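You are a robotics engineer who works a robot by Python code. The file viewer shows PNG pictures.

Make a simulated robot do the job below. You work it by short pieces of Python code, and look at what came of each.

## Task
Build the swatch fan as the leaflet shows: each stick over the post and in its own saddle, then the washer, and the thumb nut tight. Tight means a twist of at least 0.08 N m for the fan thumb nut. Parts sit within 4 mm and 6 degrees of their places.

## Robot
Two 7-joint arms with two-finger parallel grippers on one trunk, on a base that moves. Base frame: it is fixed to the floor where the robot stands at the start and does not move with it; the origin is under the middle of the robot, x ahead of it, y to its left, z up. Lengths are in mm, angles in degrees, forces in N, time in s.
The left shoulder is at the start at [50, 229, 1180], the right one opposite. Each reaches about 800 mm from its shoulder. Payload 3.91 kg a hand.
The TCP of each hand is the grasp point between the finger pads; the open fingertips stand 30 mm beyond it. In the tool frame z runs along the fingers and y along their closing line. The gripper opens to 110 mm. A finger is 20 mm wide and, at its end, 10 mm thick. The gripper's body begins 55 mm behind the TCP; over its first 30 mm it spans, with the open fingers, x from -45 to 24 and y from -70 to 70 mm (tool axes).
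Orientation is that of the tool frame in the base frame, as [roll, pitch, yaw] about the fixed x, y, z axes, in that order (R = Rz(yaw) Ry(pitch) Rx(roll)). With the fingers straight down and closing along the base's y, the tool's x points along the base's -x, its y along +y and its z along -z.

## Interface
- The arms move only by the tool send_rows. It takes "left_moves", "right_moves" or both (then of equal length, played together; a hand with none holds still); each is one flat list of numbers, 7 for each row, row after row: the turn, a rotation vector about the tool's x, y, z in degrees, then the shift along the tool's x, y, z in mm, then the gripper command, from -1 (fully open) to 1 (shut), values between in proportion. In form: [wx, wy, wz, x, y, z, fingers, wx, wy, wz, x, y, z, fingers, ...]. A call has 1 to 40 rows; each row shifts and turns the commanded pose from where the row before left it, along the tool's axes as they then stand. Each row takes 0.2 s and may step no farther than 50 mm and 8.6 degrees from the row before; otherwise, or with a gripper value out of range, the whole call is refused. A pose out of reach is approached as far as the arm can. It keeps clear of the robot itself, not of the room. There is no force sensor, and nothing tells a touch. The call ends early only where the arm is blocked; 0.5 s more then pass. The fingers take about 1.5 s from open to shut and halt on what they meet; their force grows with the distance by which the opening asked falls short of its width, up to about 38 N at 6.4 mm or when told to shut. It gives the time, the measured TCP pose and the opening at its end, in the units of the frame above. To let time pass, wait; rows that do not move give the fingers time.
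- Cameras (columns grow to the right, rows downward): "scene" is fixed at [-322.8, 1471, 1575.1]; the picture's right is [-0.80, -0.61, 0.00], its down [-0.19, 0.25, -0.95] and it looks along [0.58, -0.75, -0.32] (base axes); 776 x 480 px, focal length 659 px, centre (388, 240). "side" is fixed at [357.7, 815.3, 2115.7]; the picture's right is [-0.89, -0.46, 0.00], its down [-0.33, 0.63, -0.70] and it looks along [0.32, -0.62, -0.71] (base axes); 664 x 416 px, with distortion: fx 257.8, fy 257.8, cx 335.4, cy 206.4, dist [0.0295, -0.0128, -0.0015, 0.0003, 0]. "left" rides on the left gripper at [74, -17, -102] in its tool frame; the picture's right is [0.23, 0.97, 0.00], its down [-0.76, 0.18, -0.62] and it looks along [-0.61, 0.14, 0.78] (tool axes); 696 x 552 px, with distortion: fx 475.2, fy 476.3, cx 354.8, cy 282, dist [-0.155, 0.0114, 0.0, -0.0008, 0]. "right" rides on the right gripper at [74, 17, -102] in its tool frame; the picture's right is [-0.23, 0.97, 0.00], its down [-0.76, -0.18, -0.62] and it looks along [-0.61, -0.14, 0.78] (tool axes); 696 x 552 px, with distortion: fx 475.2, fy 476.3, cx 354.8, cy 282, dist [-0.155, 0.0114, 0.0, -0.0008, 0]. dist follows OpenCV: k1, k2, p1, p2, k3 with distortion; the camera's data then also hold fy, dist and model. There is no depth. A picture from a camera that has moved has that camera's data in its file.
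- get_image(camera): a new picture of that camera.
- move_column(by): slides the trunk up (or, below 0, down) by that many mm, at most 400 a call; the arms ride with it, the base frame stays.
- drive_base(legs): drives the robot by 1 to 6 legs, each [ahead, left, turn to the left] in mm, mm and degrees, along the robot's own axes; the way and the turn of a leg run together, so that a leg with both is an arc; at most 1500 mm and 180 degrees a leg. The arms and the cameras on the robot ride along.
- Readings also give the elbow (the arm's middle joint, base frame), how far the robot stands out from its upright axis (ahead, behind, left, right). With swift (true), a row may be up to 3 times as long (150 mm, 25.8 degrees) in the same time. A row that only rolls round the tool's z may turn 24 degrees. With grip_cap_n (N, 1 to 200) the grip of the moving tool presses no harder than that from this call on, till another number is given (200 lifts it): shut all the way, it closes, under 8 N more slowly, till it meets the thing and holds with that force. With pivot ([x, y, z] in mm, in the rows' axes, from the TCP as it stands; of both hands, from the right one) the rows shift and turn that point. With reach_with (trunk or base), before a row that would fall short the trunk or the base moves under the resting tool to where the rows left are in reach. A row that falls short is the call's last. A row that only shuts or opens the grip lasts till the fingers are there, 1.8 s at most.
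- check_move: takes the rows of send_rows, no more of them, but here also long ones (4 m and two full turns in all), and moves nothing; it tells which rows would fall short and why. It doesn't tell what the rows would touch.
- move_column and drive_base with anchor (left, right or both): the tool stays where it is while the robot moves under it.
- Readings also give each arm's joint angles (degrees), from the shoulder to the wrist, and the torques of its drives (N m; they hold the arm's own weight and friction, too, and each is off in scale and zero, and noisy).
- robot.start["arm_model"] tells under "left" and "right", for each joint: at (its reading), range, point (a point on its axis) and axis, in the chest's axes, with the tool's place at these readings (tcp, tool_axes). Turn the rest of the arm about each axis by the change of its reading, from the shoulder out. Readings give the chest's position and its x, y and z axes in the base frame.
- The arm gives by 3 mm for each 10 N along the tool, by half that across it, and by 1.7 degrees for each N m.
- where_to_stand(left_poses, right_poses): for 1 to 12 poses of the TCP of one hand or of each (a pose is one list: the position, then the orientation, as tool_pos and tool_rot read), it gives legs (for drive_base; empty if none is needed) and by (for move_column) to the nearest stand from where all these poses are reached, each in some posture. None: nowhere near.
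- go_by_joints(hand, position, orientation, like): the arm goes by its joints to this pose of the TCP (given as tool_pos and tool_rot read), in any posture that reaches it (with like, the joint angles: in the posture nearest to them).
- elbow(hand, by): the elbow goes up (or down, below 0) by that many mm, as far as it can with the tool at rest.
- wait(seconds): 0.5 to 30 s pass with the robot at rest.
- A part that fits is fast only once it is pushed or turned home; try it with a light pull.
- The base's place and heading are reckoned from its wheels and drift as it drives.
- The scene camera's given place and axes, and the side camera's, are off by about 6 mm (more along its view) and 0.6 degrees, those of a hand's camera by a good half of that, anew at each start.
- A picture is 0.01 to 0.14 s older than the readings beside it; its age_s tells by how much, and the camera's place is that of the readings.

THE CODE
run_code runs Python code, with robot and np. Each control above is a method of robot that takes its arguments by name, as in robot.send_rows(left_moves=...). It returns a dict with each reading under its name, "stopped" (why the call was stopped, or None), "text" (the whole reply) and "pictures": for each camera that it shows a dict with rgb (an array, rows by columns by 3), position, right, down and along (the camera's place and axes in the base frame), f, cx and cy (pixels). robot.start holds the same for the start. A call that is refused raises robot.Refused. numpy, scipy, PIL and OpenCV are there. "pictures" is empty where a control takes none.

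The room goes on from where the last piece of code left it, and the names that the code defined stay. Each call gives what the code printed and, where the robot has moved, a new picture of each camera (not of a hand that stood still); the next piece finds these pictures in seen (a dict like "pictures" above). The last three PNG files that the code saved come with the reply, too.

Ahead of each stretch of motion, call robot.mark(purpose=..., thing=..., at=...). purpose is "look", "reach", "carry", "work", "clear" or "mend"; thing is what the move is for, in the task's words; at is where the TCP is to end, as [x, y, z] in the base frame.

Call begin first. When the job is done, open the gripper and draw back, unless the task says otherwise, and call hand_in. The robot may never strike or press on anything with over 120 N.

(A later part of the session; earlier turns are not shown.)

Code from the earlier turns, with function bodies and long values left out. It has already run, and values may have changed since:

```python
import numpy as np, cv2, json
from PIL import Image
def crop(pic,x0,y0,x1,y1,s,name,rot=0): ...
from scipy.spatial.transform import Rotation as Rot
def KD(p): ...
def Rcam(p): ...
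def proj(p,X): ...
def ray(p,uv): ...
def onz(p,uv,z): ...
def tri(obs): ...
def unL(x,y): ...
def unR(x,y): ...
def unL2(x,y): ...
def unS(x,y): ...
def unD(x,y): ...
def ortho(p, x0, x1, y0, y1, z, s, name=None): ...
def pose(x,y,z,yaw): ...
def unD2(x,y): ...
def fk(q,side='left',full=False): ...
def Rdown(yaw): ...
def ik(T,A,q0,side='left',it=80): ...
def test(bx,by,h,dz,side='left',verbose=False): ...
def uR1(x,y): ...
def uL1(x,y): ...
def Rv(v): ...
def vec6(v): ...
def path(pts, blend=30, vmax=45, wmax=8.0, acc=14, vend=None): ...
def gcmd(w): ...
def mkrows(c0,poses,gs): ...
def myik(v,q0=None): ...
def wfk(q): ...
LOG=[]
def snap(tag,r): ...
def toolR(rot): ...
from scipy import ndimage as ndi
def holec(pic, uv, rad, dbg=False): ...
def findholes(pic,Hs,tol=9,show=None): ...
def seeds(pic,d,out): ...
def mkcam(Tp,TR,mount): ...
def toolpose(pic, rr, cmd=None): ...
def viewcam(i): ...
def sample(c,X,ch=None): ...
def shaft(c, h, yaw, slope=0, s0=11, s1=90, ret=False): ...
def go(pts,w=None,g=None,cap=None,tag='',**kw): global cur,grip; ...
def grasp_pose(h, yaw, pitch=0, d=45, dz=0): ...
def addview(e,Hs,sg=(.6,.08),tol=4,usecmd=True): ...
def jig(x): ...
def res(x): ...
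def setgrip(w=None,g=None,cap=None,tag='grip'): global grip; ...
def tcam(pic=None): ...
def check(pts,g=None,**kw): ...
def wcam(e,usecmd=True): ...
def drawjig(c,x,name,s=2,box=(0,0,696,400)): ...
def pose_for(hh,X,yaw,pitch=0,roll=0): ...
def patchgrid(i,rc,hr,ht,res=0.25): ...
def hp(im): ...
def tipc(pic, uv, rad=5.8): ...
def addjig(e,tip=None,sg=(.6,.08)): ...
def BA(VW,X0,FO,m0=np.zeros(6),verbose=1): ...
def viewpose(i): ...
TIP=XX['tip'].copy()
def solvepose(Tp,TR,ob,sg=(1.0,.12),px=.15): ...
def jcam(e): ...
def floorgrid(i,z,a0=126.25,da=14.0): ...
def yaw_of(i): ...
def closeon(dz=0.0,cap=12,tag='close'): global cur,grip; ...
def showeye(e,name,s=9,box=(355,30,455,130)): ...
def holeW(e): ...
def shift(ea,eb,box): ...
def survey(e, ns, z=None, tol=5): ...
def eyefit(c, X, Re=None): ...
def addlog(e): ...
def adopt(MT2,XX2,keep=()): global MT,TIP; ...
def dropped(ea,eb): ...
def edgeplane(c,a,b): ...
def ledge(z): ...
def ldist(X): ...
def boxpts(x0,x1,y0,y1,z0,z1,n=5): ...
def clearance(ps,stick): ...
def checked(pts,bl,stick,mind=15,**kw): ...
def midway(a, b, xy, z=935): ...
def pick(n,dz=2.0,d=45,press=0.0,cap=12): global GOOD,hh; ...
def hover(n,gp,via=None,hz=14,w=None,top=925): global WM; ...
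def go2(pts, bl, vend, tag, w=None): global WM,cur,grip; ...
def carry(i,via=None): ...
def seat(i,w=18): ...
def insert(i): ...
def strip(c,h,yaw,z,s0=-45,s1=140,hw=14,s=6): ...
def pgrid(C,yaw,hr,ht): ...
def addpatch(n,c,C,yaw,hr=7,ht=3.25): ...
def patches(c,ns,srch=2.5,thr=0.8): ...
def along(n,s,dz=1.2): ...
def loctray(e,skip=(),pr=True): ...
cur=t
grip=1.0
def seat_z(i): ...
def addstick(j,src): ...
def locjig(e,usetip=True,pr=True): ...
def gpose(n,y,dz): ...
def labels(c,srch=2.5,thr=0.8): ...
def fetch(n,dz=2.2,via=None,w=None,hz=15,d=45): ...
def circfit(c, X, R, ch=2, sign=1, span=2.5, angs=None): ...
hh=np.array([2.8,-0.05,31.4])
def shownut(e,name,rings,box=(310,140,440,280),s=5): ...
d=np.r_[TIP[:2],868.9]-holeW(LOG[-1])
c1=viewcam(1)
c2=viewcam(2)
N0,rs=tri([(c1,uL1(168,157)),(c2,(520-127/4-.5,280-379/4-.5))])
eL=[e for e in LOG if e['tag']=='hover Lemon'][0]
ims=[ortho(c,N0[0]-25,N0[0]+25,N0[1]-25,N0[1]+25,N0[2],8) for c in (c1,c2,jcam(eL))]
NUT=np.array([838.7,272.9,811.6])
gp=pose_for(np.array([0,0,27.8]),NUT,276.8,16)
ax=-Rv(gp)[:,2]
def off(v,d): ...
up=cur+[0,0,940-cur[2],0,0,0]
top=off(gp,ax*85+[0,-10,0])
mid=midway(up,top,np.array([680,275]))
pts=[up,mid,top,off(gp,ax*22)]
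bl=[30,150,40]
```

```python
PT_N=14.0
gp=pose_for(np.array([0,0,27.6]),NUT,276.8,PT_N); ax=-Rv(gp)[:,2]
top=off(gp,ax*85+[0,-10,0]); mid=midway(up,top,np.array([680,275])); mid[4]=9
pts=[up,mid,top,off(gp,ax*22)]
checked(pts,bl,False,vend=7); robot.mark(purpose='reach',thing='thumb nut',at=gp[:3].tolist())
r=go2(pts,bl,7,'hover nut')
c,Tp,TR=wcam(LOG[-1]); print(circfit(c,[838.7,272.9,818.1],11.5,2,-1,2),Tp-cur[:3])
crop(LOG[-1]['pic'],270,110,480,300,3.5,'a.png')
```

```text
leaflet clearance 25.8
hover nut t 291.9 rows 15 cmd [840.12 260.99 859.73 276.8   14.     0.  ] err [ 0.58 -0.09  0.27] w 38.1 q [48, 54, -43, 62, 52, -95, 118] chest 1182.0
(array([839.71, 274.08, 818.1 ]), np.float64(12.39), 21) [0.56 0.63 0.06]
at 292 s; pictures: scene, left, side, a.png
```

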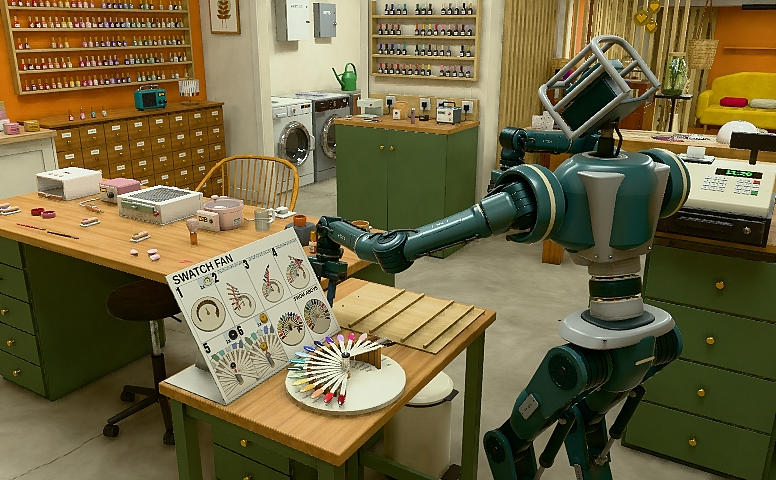

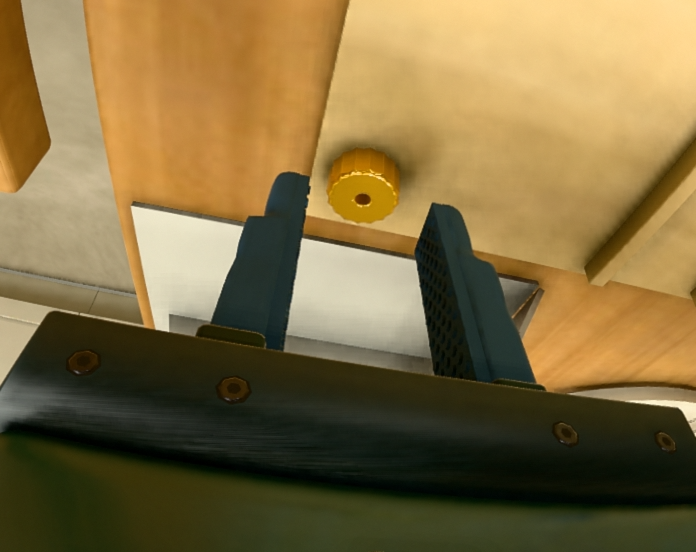

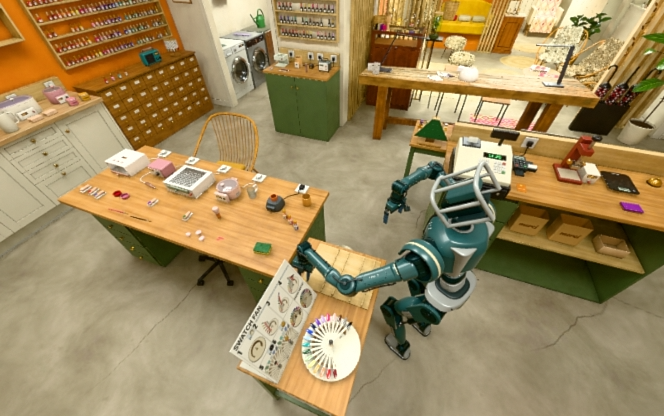

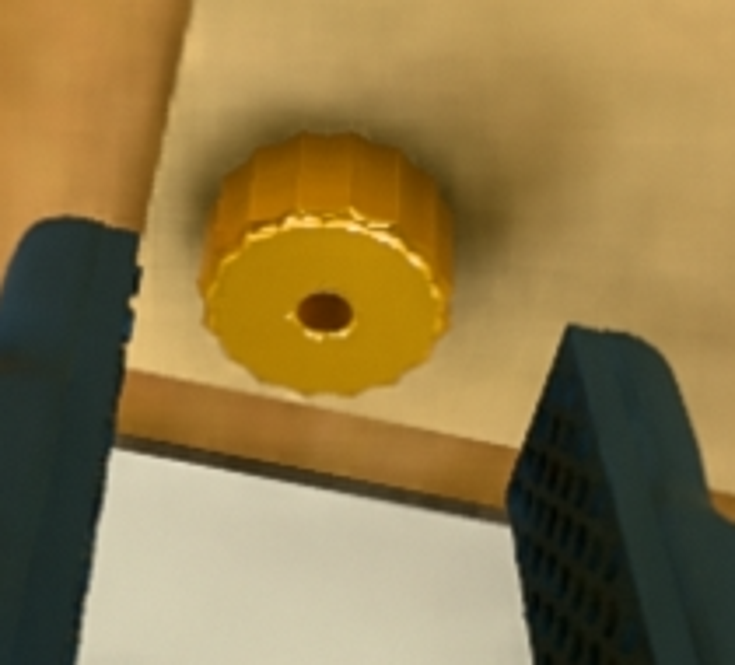

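```python
def nuthole(pic,uv,n=14):
    s=6; g=np.arange(-n*s,n*s+1)/s; mx,my=np.meshgrid(uv[0]+g,uv[1]+g)
    im=cv2.remap(pic['rgb'][...,1].astype(np.float32),mx.astype(np.float32),my.astype(np.float32),cv2.INTER_CUBIC)
    c=im[n*s-12:n*s+13,n*s-12:n*s+13].mean(); bg=np.median(im); lab,k=ndi.label(im<(c+bg)/2); m=ndi.binary_fill_holes(lab==lab[n*s,n*s])
    return np.array([mx[m].mean(),my[m].mean()]),np.sqrt(m.sum()/np.pi)/s
u,rad=nuthole(LOG[-1]['pic'],(362.4,198.6)); print(u,rad)
NT,rs=tri([(c,u),(c1,uL1(168,157)),(c2,(520-127/4-.5,280-379/4-.5))]); print(NT,rs,onz(c,u,818.1))
NUT=np.r_[NT[:2],811.6]
gp=pose_for(np.array([0,0,27.6]),NUT,276.8,PT_N); t=off(gp,-(Tp-cur[:3])*[.4,.4,0])
r=go([t],tag='down nut',vmax=7,acc=5,vend=2.5)
c,Tp,TR=wcam(LOG[-1]); u0=proj(c,NT)[0]; u,rad=nuthole(LOG[-1]['pic'],u0); print(u0,u,rad,TR.T@(onz(c,u,NT[2])[0]-Tp),LOG[-1]['tq'])
assert np.linalg.norm(u-u0)<8
r=closeon(0,15); u,rad=nuthole(LOG[-1]['pic'],u); c,Tp,TR=wcam(LOG[-1]); print(u,rad,TR.T@(onz(c,u,NT[2])[0]-Tp),Tp-cur[:3])
crop(LOG[-1]['pic'],295,140,445,290,4,'a.png')
```

```text
[362.39 198.72] 6.524871437590323
[839.41 273.02 818.02] [array([ 0.84, -0.55]), array([0.15, 0.19]), array([0.07, 0.1 ])] [[839.61 273.31 818.1 ]]
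down nut t 293.1 rows 5 cmd [839.97 266.14 838.38 276.8   14.     0.  ] err [-0.17 -0.64  1.12] [-0.01  0.1   0.02] w 38.1 q [47, 53, -43, 59, 52, -92, 117] chest 1182.0
[363.57 231.78] [363.42 232.15] 6.996987128995134 [-1.65 -0.14 22.13] [11.27  7.38  4.02  3.13 -0.19  0.22 -0.01]
close t 294.3 w 25.3 err [-0.17 -0.74  1.12] tq [11.25  7.66  4.2   3.35 -0.17  0.16  0.01] None
[363.8  232.28] 7.014026040581931 [-1.67 -0.01 22.13] [0.11 0.14 0.72]
at 294 s; pictures: scene, left, side, a.png
```

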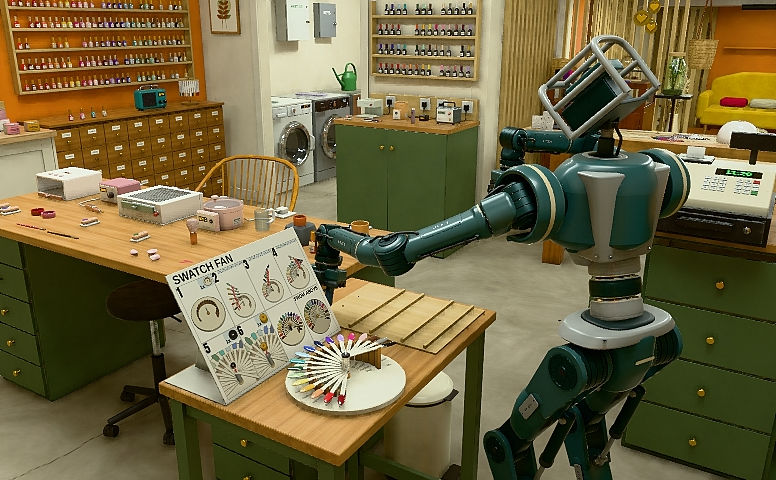

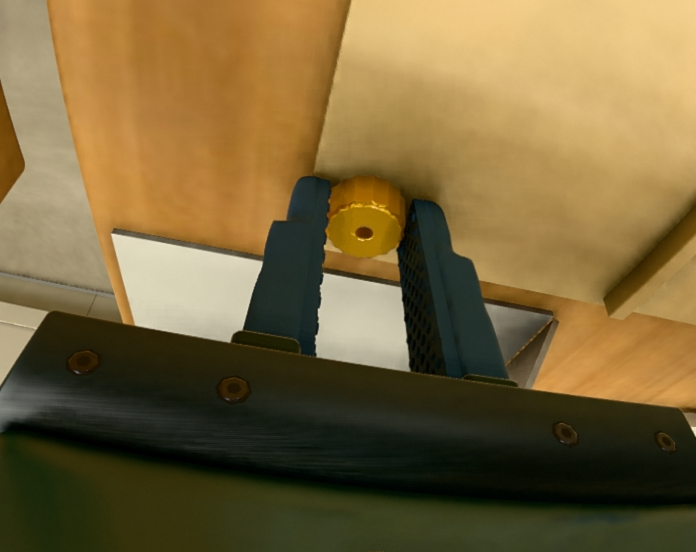

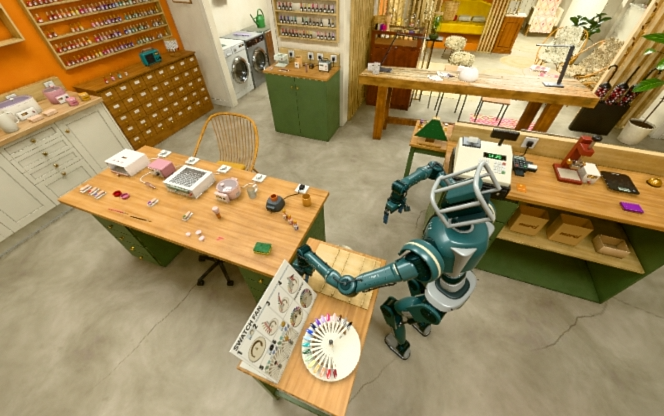

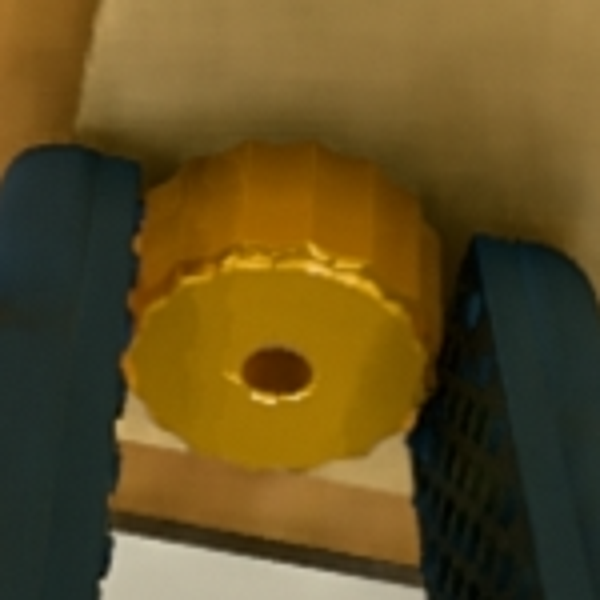

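```python
eW=[e for e in LOG if e['tag']=='open washer'][0]
for j in (0,1,15,16): addstick(j,eW)
ntop=np.array([-1.67,-0.01,22.13]); dn=Rv(cur).T@np.array([0,0,-1.]); hh=ntop+12.7*dn; print(hh)
YN=315.0
hv=pose_for(hh,TIP+[0,0,4.5]-[0.4,0,-0.2],YN,PT_N); up=off(cur,ax*88+[0,-10,0]); top=hv+[0,0,22,0,0,0]
mid=midway(up,top,np.array([690,300]),940); mid[4]=PT_N
pts=[up,mid,top,hv]; bl=[45,150,30]
checked(pts,bl,False,vend=6); robot.mark(purpose='carry',thing='thumb nut',at=pose_for(hh,TIP,YN,PT_N)[:3].tolist())
r=go2(pts,bl,6,'nut a'); locjig(LOG[-1],usetip=False); print(list(LOG[-1]['ob']),nuthole(LOG[-1]['pic'],u),LOG[-1]['tq'])
shownut(LOG[-1],'a.png',[(ntop,0.1),(hh,0.1)],box=(295,120,445,290),s=4)
```

```text
[ 1.4  -0.01 34.45]
  leaflet clearance 9.2
Traceback (most recent call last):
  File "code92", line 9, in <module>
    checked(pts,bl,False,vend=6); robot.mark(purpose='carry',thing='thumb nut',at=pose_for(hh,TIP,YN,PT_N)[:3].tolist())
    ~~~~~~~^^^^^^^^^^^^^^^^^^^^^
  File "code49", line 18, in checked
    if cl<mind: raise RuntimeError('leaflet')
                ^^^^^^^^^^^^^^^^^^^^^^^^^^^^^
RuntimeError: leaflet
at 294 s; pictures: none, as the robot has not moved
```

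```python
mid=midway(up,top,np.array([670,235]),935); mid[4]=PT_N
pts=[up,mid,top,hv]; bl=[45,170,30]
checked(pts,bl,False,vend=6); robot.mark(purpose='carry',thing='thumb nut',at=pose_for(hh,TIP,YN,PT_N)[:3].tolist())
r=go2(pts,bl,6,'nut a'); locjig(LOG[-1],usetip=False); print(list(LOG[-1]['ob']),nuthole(LOG[-1]['pic'],u),LOG[-1]['tq'])
shownut(LOG[-1],'a.png',[(ntop,0.1),(hh,0.1)],box=(295,120,445,290),s=4)
```

```text
leaflet clearance 25.1
nut a t 297.9 rows 16 cmd [557.78 487.29 922.7  315.    14.     0.  ] err [ 0.52 -0.79 -0.1 ] w 25.3 q [29, 122, -76, 102, 104, -56, 139] chest 1177.8
  n 10 rms 0.07  true-cmd [0.64 0.36 0.09] hole-tip [0.22 0.4  4.8 ]
['s2', 's3', 's4', 's5', 's6', 's7', 's8', 's14', 's15', 's16'] (array([363.94, 231.91]), np.float64(7.029765986861405)) [ 0.5  11.97  3.6  -1.25 -0.25  0.19  0.09]
at 298 s; pictures: scene, left, side, a.png
```

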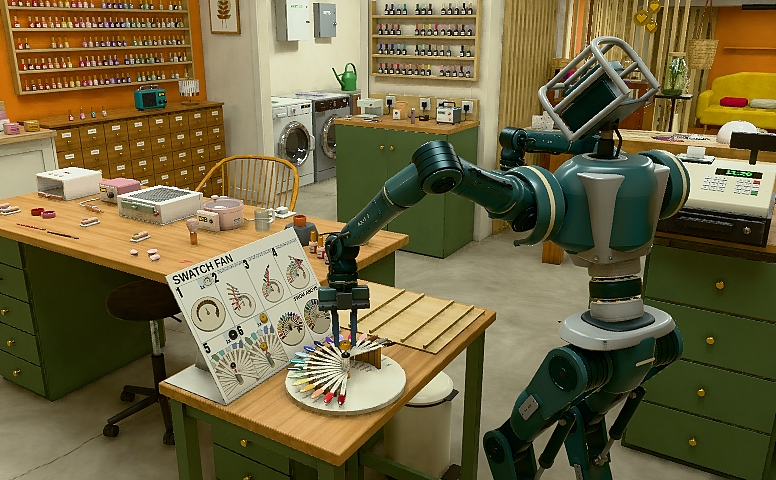

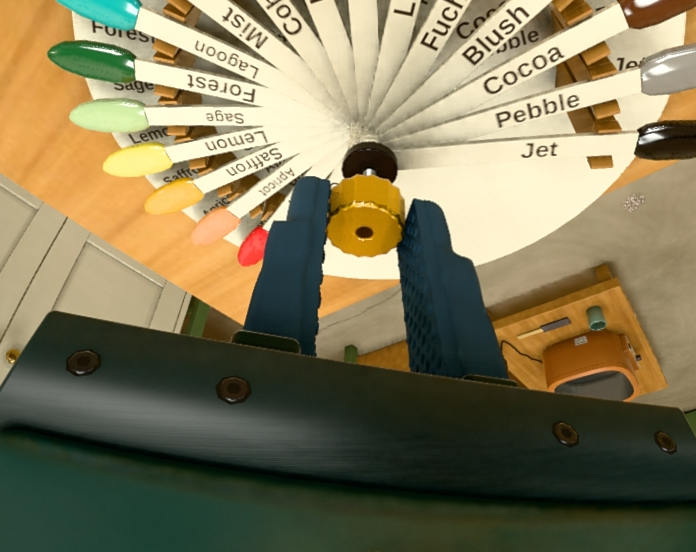

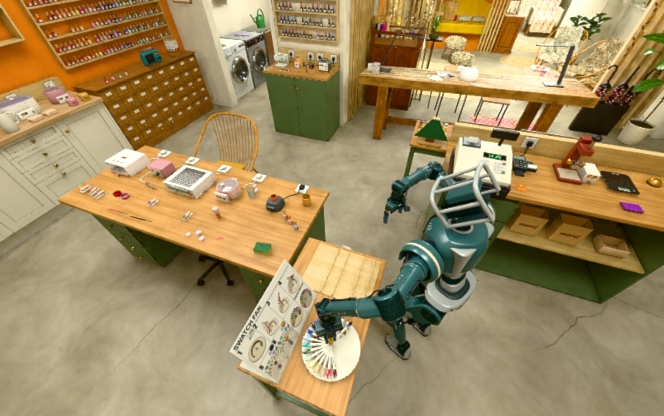

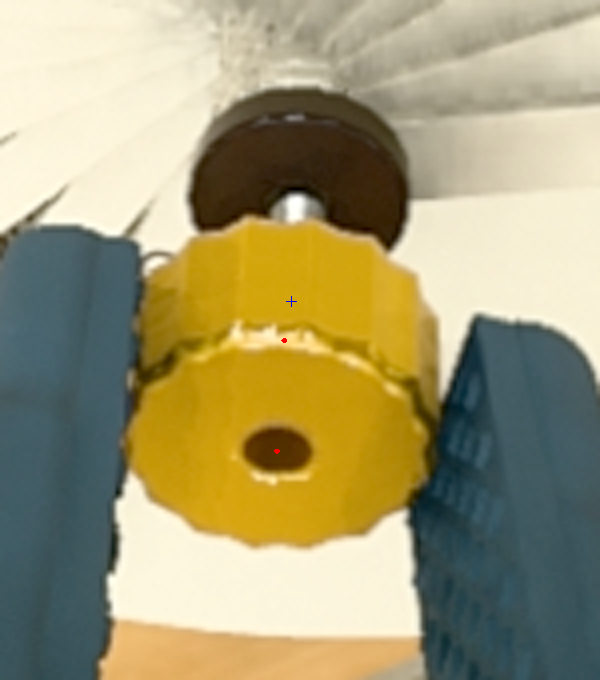

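```python
def shownut2(e,name,top,axis,H=12.7,box=(295,120,445,290),s=4):
    x0,y0,x1,y1=box; im=cv2.resize(e['pic']['rgb'][y0:y1,x0:x1],None,fx=s,fy=s,interpolation=cv2.INTER_CUBIC)
    a=np.radians(np.arange(0,360,10)); e1=np.cross([0,1,0],axis); e1/=np.linalg.norm(e1); e2=np.cross(axis,e1)
    for C,rad in ((top,13),(top+H*axis,13),(top,2.6)):
        for uv in proj(tcam(),C+rad*(np.cos(a)[:,None]*e1+np.sin(a)[:,None]*e2)): cv2.circle(im,tuple(int(round(v)) for v in (uv+.5-[x0,y0])*s-.5),1,(255,0,0),-1)
    if 'P' in e:
        for uv in proj(jcam(e),np.c_[TIP[0]+10*np.cos(a),TIP[1]+10*np.sin(a),873.5+0*a]): cv2.circle(im,tuple(int(round(v)) for v in (uv+.5-[x0,y0])*s-.5),1,(0,255,255),-1)
    Image.fromarray(im).save(name)
shownut2(LOG[-1],'b.png',ntop,dn)
d=TIP+[0,0,-3.5]-holeW(LOG[-1]); d[:2]*=.75
r=go([cur+np.r_[d[:2],-2,0,0,0],cur+np.r_[d,0,0,0]],tag='nut b',vmax=2,acc=1.5,vend=1,blend=1); locjig(LOG[-1],usetip=False); print(nuthole(LOG[-1]['pic'],u),LOG[-1]['tq'])
shownut2(LOG[-1],'a.png',ntop,dn)
```

```text
nut b t 299.2 rows 5 cmd [557.61 486.99 914.4  315.    14.     0.  ] err [1.29 0.61 0.9 ] [ 0.07  0.21 -0.28] w 25.3 q [29, 120, -76, 102, 103, -56, 140] chest 1177.8
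  n 11 rms 0.10  true-cmd [1.48 0.06 1.01] hole-tip [ 0.79 -0.17 -2.57]
(array([363.96, 231.93]), np.float64(7.046725639945927)) [ 0.73 11.68  3.71 -1.04 -0.25  0.35  0.08]
at 299 s; pictures: scene, left, side, b.png, a.png
```

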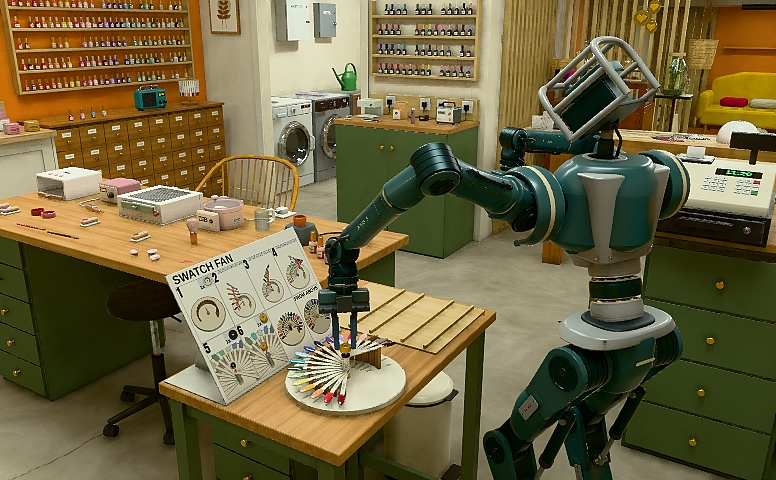

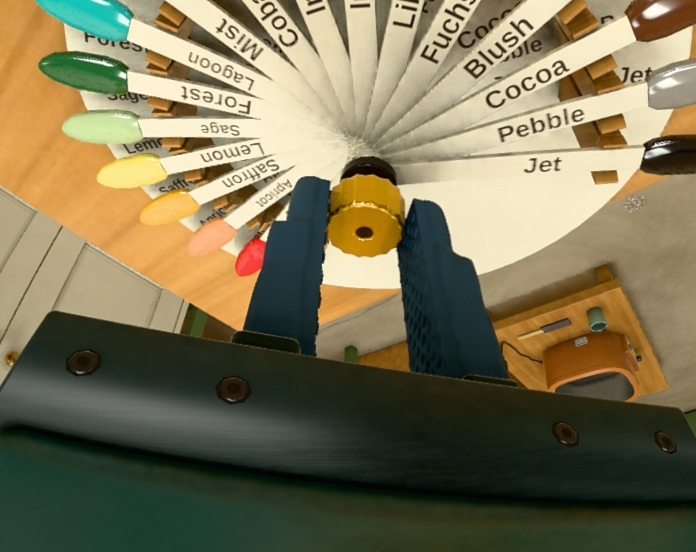

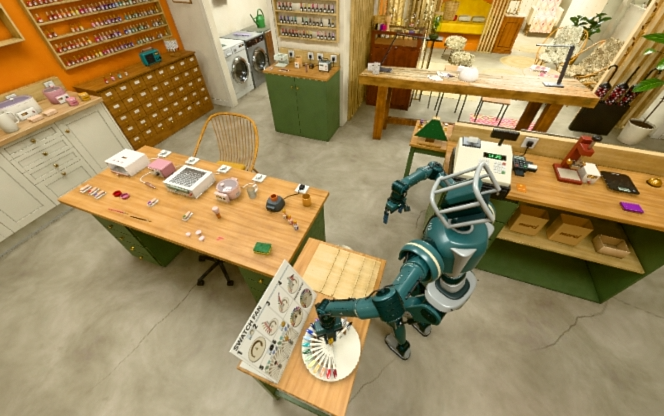

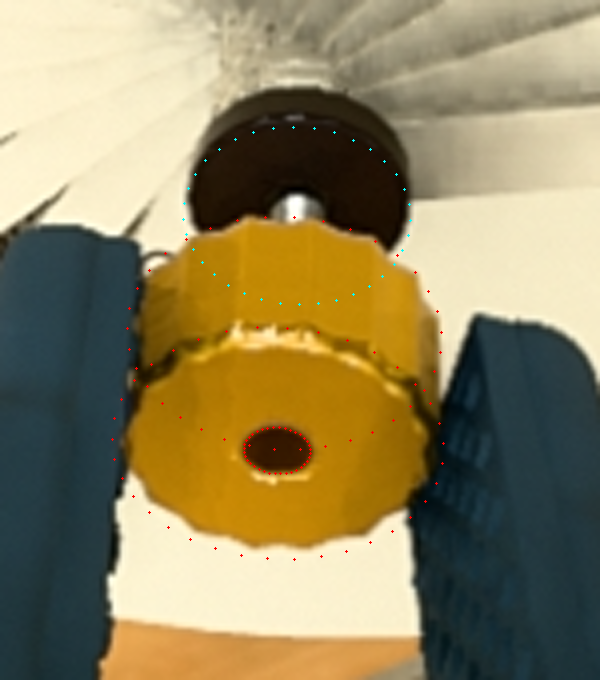

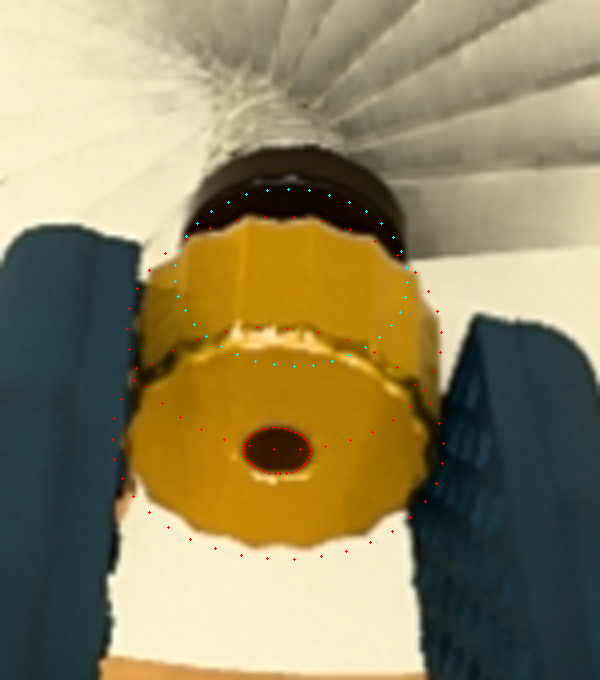

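```python
r=go([cur+[-0.5,0.1,-2.5,0,0,0]],tag='nut c',vmax=1,acc=1,vend=1); locjig(LOG[-1],usetip=False); print(nuthole(LOG[-1]['pic'],u),LOG[-1]['tq'])
```

```text
nut c t 300.3 rows 3 cmd [557.11 487.09 911.9  315.    14.     0.  ] err [1.19 0.71 1.1 ] [-0.07  0.07 -0.28] w 25.4 q [29, 120, -77, 102, 103, -55, 140] chest 1177.8
  n 11 rms 0.10  true-cmd [1.43 0.23 0.74] hole-tip [ 0.32  0.07 -5.35]
(array([363.76, 232.31]), np.float64(7.02724996459511)) [ 1.11 11.9   3.36 -1.63 -0.44  0.12  0.1 ]
at 300 s; pictures: scene, side
```

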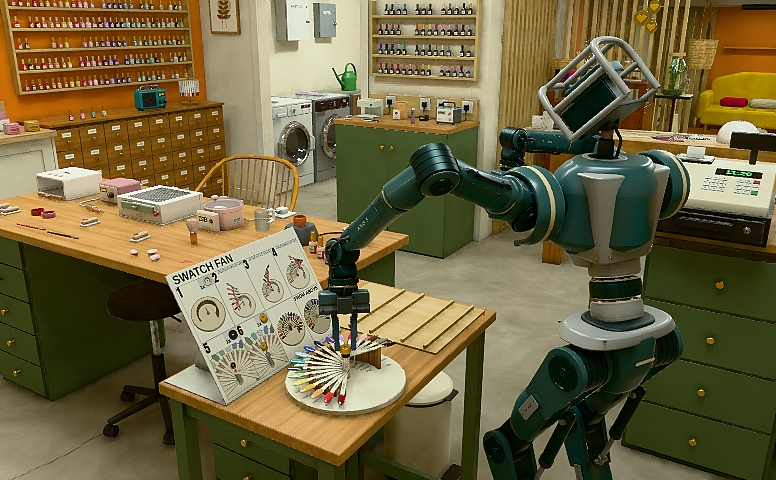

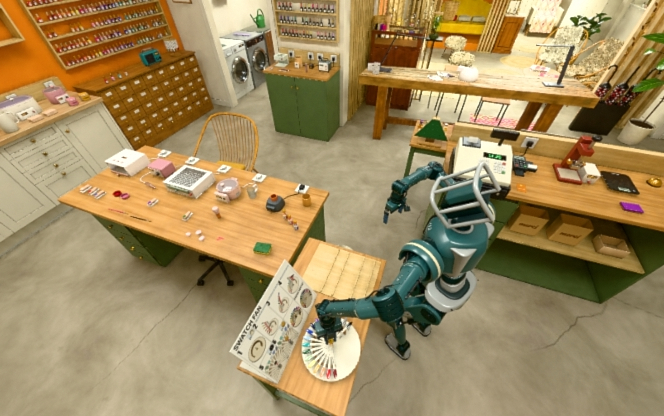

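```python
r=go([cur+[-0.1,0,-2.0,0,0,0]],tag='nut d',vmax=1,acc=1,vend=1); locjig(LOG[-1],usetip=False); print(nuthole(LOG[-1]['pic'],u),LOG[-1]['tq'])
shownut2(LOG[-1],'a.png',ntop,dn)
```

```text
nut d t 301.2 rows 3 cmd [557.01 487.09 909.9  315.    14.     0.  ] err [1.29 0.01 1.5 ] [ 0.07  0.07 -0.3 ] w 25.4 q [28, 120, -77, 102, 103, -55, 140] chest 1177.9
  n 11 rms 0.10  true-cmd [ 1.41 -0.19  2.07] hole-tip [ 0.22 -0.31 -6.02]
(array([363.86, 231.52]), np.float64(7.028508088312038)) [ 0.23 10.02  2.52 -1.19 -0.2   0.33  0.09]
at 301 s; pictures: scene, side, a.png
```

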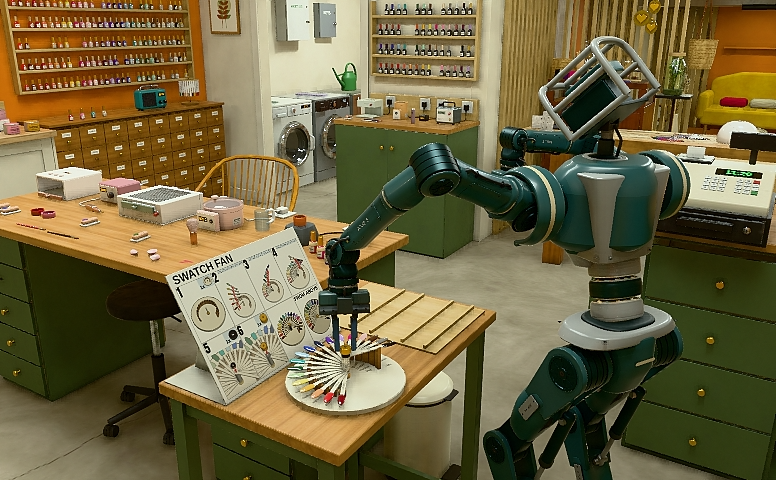

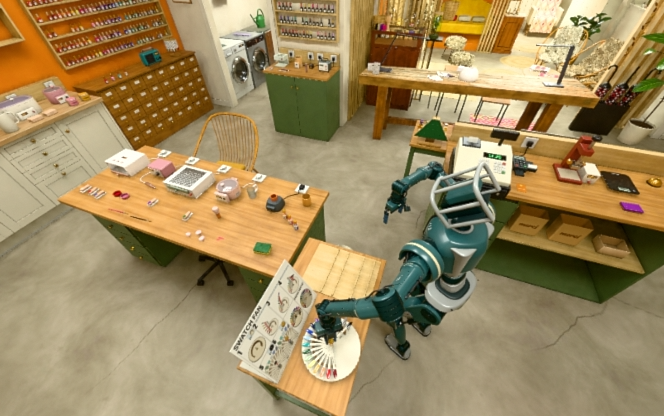

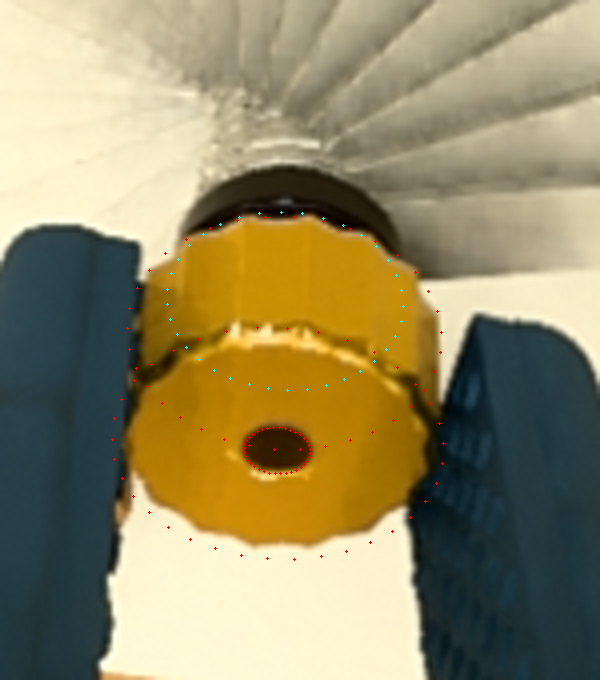

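```python
ZB=TIP[2]-6.0
Y0=340.0
tgt=vec6([TIP[0]-0.9,TIP[1]-0.1,ZB+32.0,Y0])
robot.mark(purpose='reach',thing='thumb nut',at=tgt[:3].tolist())
ps=path([cur,tgt],vmax=45,wmax=7,acc=25)
test_ps=ps+[tgt-[0,0,0,k,0,0] for k in np.arange(20,301,20)]
print(robot.check_move(left_moves=mkrows(cur,test_ps,gcmd(36)))['text'])
setgrip(w=36,tag='open nut'); r=go([tgt],tag='upright',vmax=45,wmax=7,acc=25)
hh=np.array([0,0,32.0]); locjig(LOG[-1],usetip=False)
def nutz(e):
    c=jcam(e); best=None
    u,rad=nuthole(e['pic'],proj(c,[TIP[0],TIP[1],NZ])[0]); d=ray(c,u)[0]; o=c['position']
    t=((TIP[:2]-o[:2])@d[:2])/(d[:2]@d[:2]); X=o+t*d
    return X[2],np.linalg.norm(X[:2]-TIP[:2]),rad
NZ=ZB+12.7; print('nut top',nutz(LOG[-1]),NZ,LOG[-1]['tq'])
crop(LOG[-1]['pic'],295,140,445,290,4,'a.png')
```

```text
every row is in reach
open nut t 301.8 w 36.2 err [0.99 0.01 0.  ] None
upright t 303.5 rows 5 cmd [552.35 492.13 910.23 340.     0.     0.  ] err [ 1.05  0.27 -0.13] [ 0. -0. -0.] w 36.2 q [36, 124, -87, 100, 118, -45, 148] chest 1177.8
  n 12 rms 0.09  true-cmd [ 0.8  -0.03  0.13] hole-tip [-0.14 -0.04 -5.87]
nut top (np.float64(890.179980709547), np.float64(0.1841666943024424), np.float64(8.091089744803618)) 890.9343912468656 [-0.86 10.79  3.36 -1.23 -0.08  0.33  0.06]
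at 303 s; pictures: scene, left, side, a.png
```

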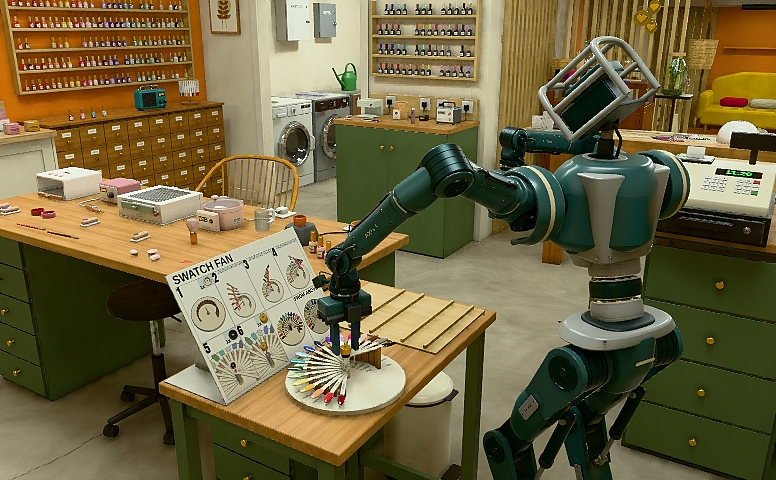

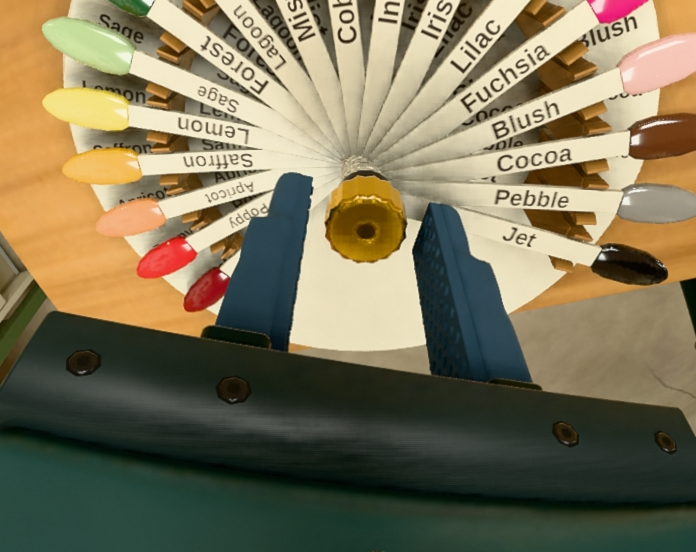

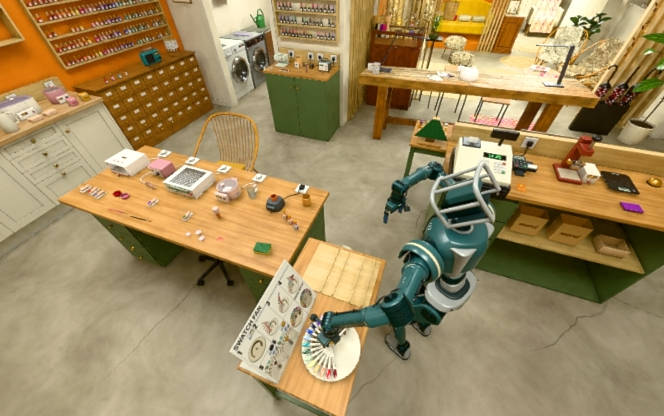

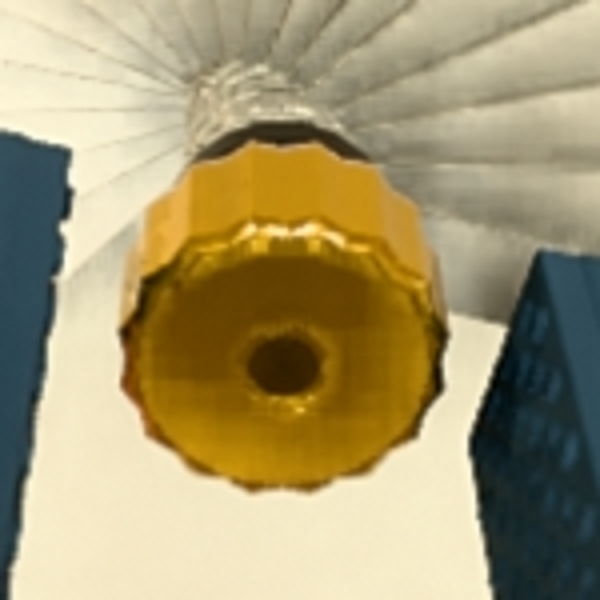

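```python
def report(tag=''):
    e=LOG[-1]; locjig(e,usetip=False,pr=False); z=nutz(e)
    yawerr=Rot.from_matrix(e['R']@Rv(e['cmd']).T).as_rotvec(degrees=True)[2]
    print('   %s n %d nut top %.2f off %.2f r %.1f | tcp-axis %s z %.2f zerr %.2f yawerr %.2f | w %.1f tq %s'%(tag,len(e['ob']),z[0],z[1],z[2],(e['P']-TIP)[:2],e['P'][2],e['P'][2]-e['cmd'][2],yawerr,e['w'],e['tq'])); return z[0]
def turn(deg,dz,tag,step=8.4):
    global cur
    n=int(np.ceil(abs(deg)/step)); ps=[cur+np.array([0,0,dz[0]*min(1,(k+1)/2)+dz[1]*(k+1)/n,-deg*(k+1)/n,0,0]) for k in range(n)]
    r=robot.send_rows(left_moves=mkrows(cur,ps,grip)); cur=ps[-1].copy(); snap(tag,r); print(tag,'t',r['clock'],'yaw',cur[3],'q',LOG[-1]['q'].round().astype(int).tolist(),r['stopped'])
    if r['stopped']: raise RuntimeError(r['text'])
    return r
robot.mark(purpose='work',thing='thumb nut',at=[TIP[0],TIP[1],905.5])
r=closeon(0,6); report('closed')
r=turn(150,(-0.8,-0.4),'turn1a'); NZ=report()
crop(LOG[-1]['pic'],295,140,445,290,3,'a.png')
```

```text
close t 304.6 w 25.5 err [ 1.15  0.27 -0.13] tq [-0.15 10.66  3.24 -1.13  0.05  0.21  0.08] None
   closed n 12 nut top 890.16 off 0.21 r 8.1 | tcp-axis [-0.06 -0.19] z 910.27 zerr 0.03 yawerr -0.00 | w 25.5 tq [-0.15 10.66  3.24 -1.13  0.05  0.21  0.08]
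turn1a t 308.6 yaw 190.0 q [56, 124, -94, 100, 105, -56, 3] None
    n 13 nut top 889.87 off 0.12 r 8.5 | tcp-axis [-0.34 -0.2 ] z 909.96 zerr 0.93 yawerr 0.19 | w 24.8 tq [-0.66  8.18  4.01 -0.75 -0.11  0.2  -0.02]
at 309 s; pictures: scene, left, side, a.png
```

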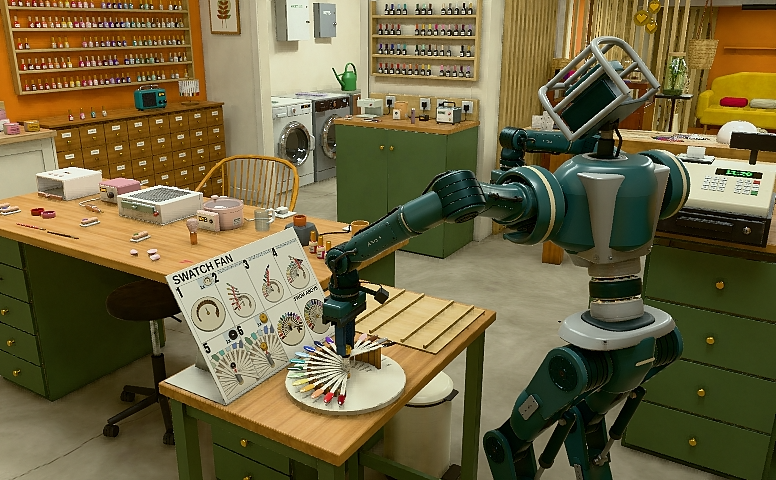

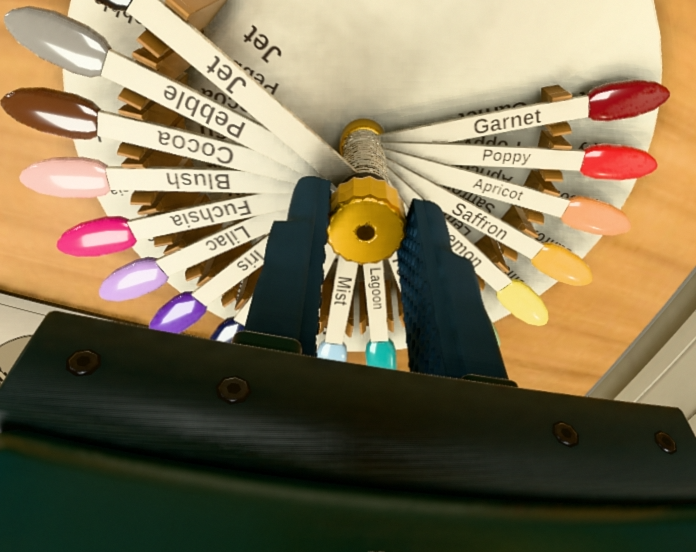

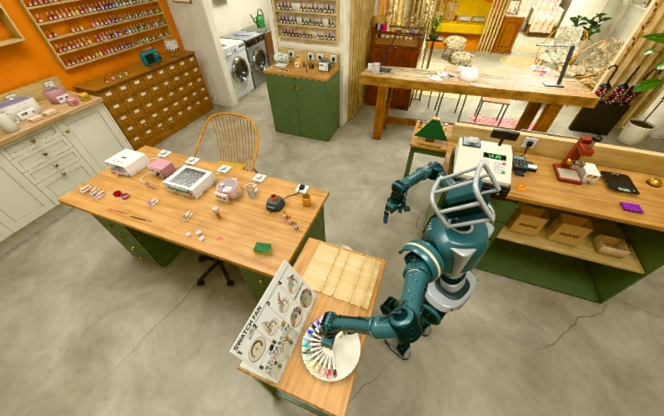

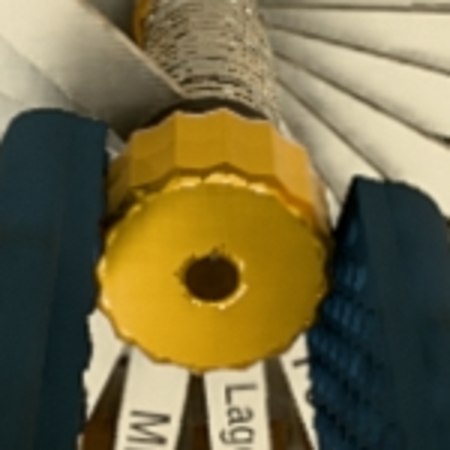

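```python
def roll(deg,g=None,vmax=20,acc=8):
    # pure roll round the tool axis; deg>0 is clockwise seen from above
    n=1
    while True:
        k=np.arange(n); v=np.minimum(np.minimum(acc*(k+1),acc*(n-k)),vmax)
        if v.sum()>=abs(deg): break
        n+=1
    v=v/v.sum()*deg; out=[]
    for a in v: out+=[0,0,float(a),0,0,0,float(grip if g is None else g)]
    return out
def send(rows,tag,**kw):
    r=robot.send_rows(left_moves=rows,**kw); snap(tag,r)
    if r['stopped']: raise RuntimeError(r['text'])
    return r
def stroke(deg,tag,vmax=16):
    global cur,TOT
    cur=cur-[0,0,0,deg,0,0]; r=send(roll(deg,vmax=vmax),tag); TOT+=deg; print(tag,'t',r['clock'],'total',TOT,'q7',LOG[-1]['q'][6]); return report()
def rewind(tag,cap=6,y0=340.):
    global cur,grip,NZ
    go_=gcmd(34); deg=y0-cur[3]
    rows=[0,0,0,0,0,0,go_]+roll(-deg,go_,23.5,12); cur=cur+[0,0,0,deg,0,0]; grip=go_
    send(rows,tag+' back'); NZ=report('back')
    e=LOG[-1]; d=np.r_[(TIP-e['P'])[:2]*.7,(NZ+19.6)-e['P'][2]]
    t=cur+np.r_[d,0,0,0]; rows=mkrows(cur,[t],1.0)+[0,0,0,0,0,0,1.0]; cur=t; grip=1.0
    send(rows,tag+' grip',grip_cap_n=cap)
TOT=150
NZ=stroke(150,'turn1b')
for k in (2,3):
    rewind('s%d'%k); NZ=stroke(300,'turn%d'%k)
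crop(LOG[-1]['pic'],295,140,445,290,3,'a.png')
```

```text
turn1b t 311.1 total 300 q7 -145.1
    n 11 nut top 889.81 off 0.20 r 8.0 | tcp-axis [0.38 0.08] z 909.75 zerr 0.72 yawerr 0.17 | w 24.8 tq [-1.4   5.72  4.63 -0.52 -0.39  0.17 -0.04]
   back n 13 nut top 889.40 off 0.12 r 8.1 | tcp-axis [0.64 0.68] z 909.90 zerr 0.87 yawerr 0.39 | w 33.9 tq [-0.23 10.57  3.56 -1.45 -0.02  0.27 -0.01]
turn2 t 320.3 total 600 q7 -145.4
    n 11 nut top 889.11 off 0.20 r 8.0 | tcp-axis [0.34 0.07] z 908.81 zerr 0.68 yawerr -0.19 | w 25.0 tq [-1.28  6.21  4.66 -0.16 -0.11  0.18 -0.02]
   back n 13 nut top 889.13 off 0.15 r 7.6 | tcp-axis [-0.38  0.13] z 908.81 zerr 0.68 yawerr 0.25 | w 33.7 tq [ 0.29 11.08  3.49 -1.28  0.1   0.29  0.08]
turn3 t 330.2 total 900 q7 -145.0
    n 11 nut top 888.44 off 0.21 r 8.0 | tcp-axis [0.61 0.24] z 908.52 zerr 0.46 yawerr 0.06 | w 24.8 tq [-1.71  6.86  6.42 -0.47 -0.01  0.2   0.06]
at 330 s; pictures: scene, left, side, a.png
```

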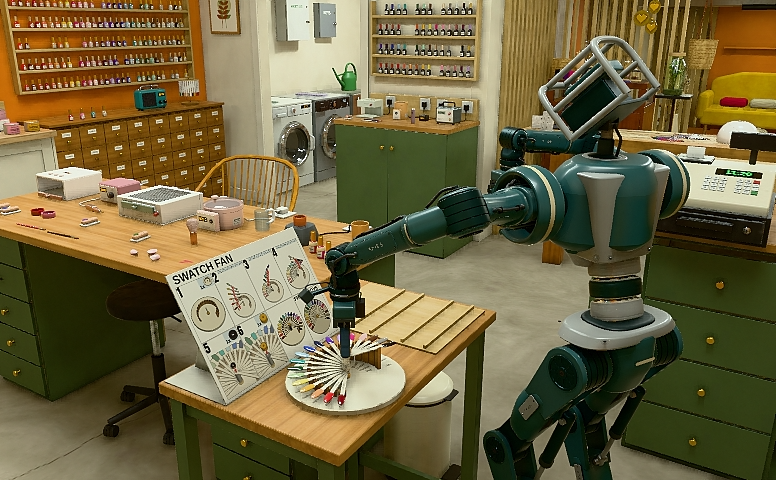

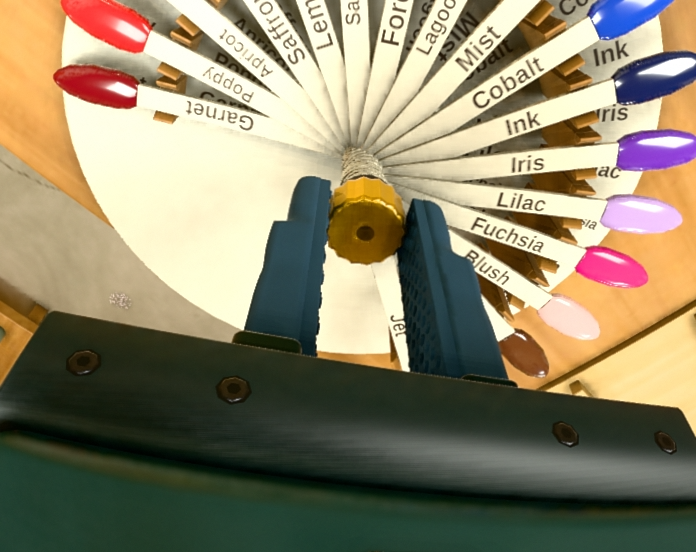

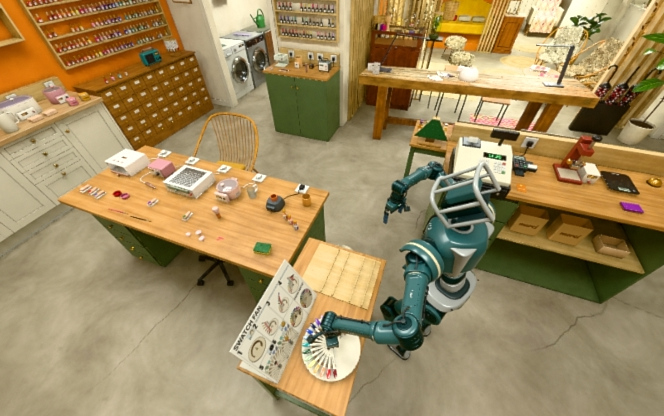

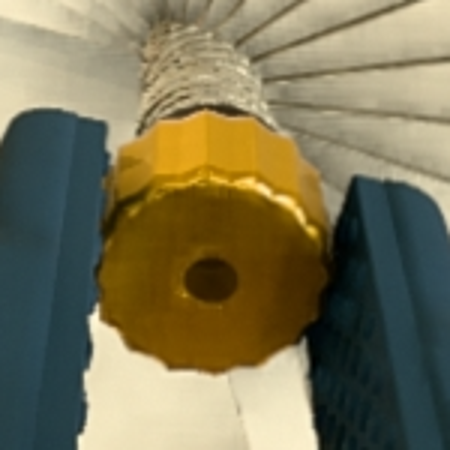

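```python
rewind('s4'); NZ=stroke(300,'turn4')
rewind('s5'); NZ=stroke(150,'turn5a')
if LOG[-1]['tq'][6]>-0.09 and LOG[-1]['tq'][6]<0.16: NZ=stroke(150,'turn5b')
crop(LOG[-1]['pic'],295,140,445,290,3,'a.png')
```

```text
back n 14 nut top 888.64 off 0.15 r 7.4 | tcp-axis [-0.32 -0.63] z 908.70 zerr 0.64 yawerr -0.09 | w 33.9 tq [-0.75 10.63  3.43 -1.06 -0.06  0.31  0.04]
turn4 t 340.5 total 1200 q7 -145.5
    n 11 nut top 887.74 off 0.19 r 8.0 | tcp-axis [ 0.32 -0.02] z 908.13 zerr 0.53 yawerr -0.09 | w 25.1 tq [-0.72  5.82  6.03 -1.73 -0.46  0.45 -0.02]
   back n 12 nut top 887.64 off 0.27 r 7.8 | tcp-axis [ 0.38 -0.08] z 908.67 zerr 1.06 yawerr 0.28 | w 33.8 tq [-0.08 11.03  3.27 -1.35  0.06  0.31 -0.04]
turn5a t 347.8 total 1350 q7 3.1
    n 13 nut top 887.91 off 0.18 r 7.6 | tcp-axis [-0.11 -0.13] z 907.01 zerr 0.84 yawerr -0.21 | w 25.0 tq [-1.63  9.21  3.65 -1.54 -0.65  0.1  -0.06]
turn5b t 350.3 total 1500 q7 -145.5
    n 11 nut top 887.35 off 0.19 r 8.0 | tcp-axis [1.16 0.87] z 907.26 zerr 1.09 yawerr -0.00 | w 24.8 tq [-1.73  5.93  4.06 -0.92 -0.41 -0.07 -0.11]
at 350 s; pictures: scene, side, a.png
```

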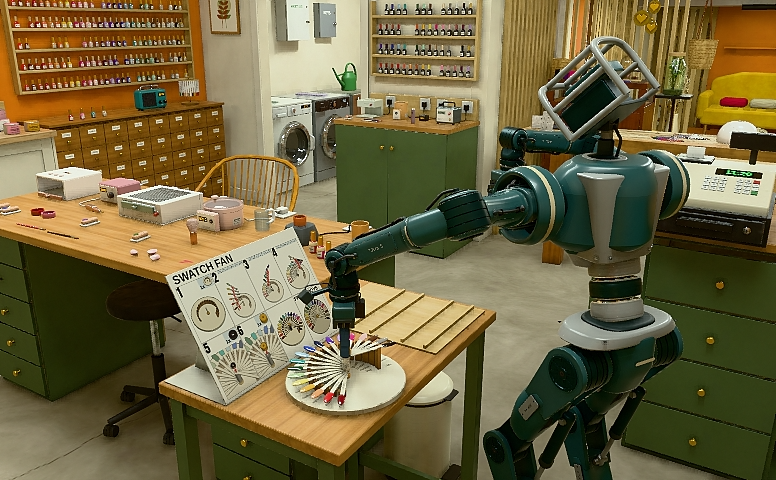

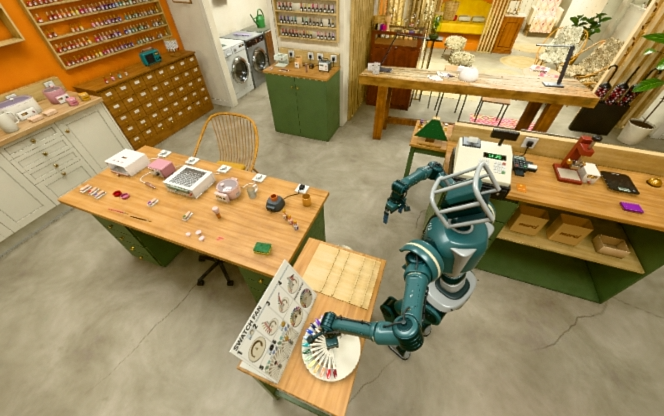

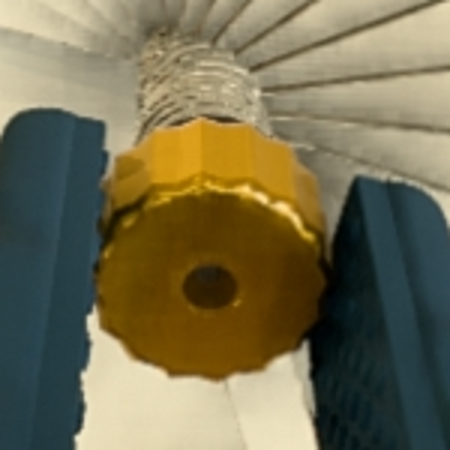

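```python
def tq7(n=6):
    a=np.array([robot.wait(seconds=0.5)['left_joint torques'] for _ in range(n)]); print('tq mean',a.mean(0).round(3),'J7',a[:,6]); return a[:,6].mean()
tq7(6)
free=np.array([e['tq'][6] for e in LOG if e['tag'].startswith(('hover','jig','open'))]); print('free J7',free.mean(),free.std())
def rimz(e):
    # height of the nut's far rim from its outline, taking the nut as centred on the post
    c=jcam(e); v=TIP[:2]-c['position'][:2]; a0=np.degrees(np.arctan2(v[1],v[0])); k=(c['position'][2]-888)/np.linalg.norm(v)
    a=np.radians(a0+np.linspace(-33.75,33.75,54,endpoint=False)); rr=np.arange(9,17,.04)
    pr=sample(c,np.r_[TIP[:2],888]+np.stack([np.cos(a)[:,None]*rr,np.sin(a)[:,None]*rr,0*a[:,None]*rr],-1),2)
    lo=np.median(pr[:,:20],axis=1); hi=np.median(pr[:,-30:],axis=1); ed=rr[(pr>((lo+hi)/2)[:,None]).argmax(1)]
    return round(888+(np.mean(ed)-12.2)*k/0.94,2)
for e in LOG:
    if e['tag'].startswith(('upright','turn')) or e['tag'].endswith('back'): print(e['tag'],rimz(e),e['tq'][6],e['w'])
```

```text
tq mean [-2.2   6.3   4.15 -0.74 -0.4  -0.07 -0.03] J7 [-0.06 -0.04 -0.05 -0.02  0.01 -0.03]
free J7 0.03831775700934579 0.05016768109794087
upright 890.24 0.06 36.2
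turn1a 889.35 -0.02 24.8
turn1b 889.57 -0.04 24.8
s2 back 889.44 -0.01 33.9
turn2 888.79 -0.02 25.0
s3 back 888.58 0.08 33.7
turn3 888.02 0.06 24.8
s4 back 887.81 0.04 33.9
turn4 887.17 -0.02 25.1
s5 back 887.09 -0.04 33.8
turn5a 886.47 -0.06 25.0
turn5b 886.68 -0.11 24.8
at 353 s; pictures: scene, side
```

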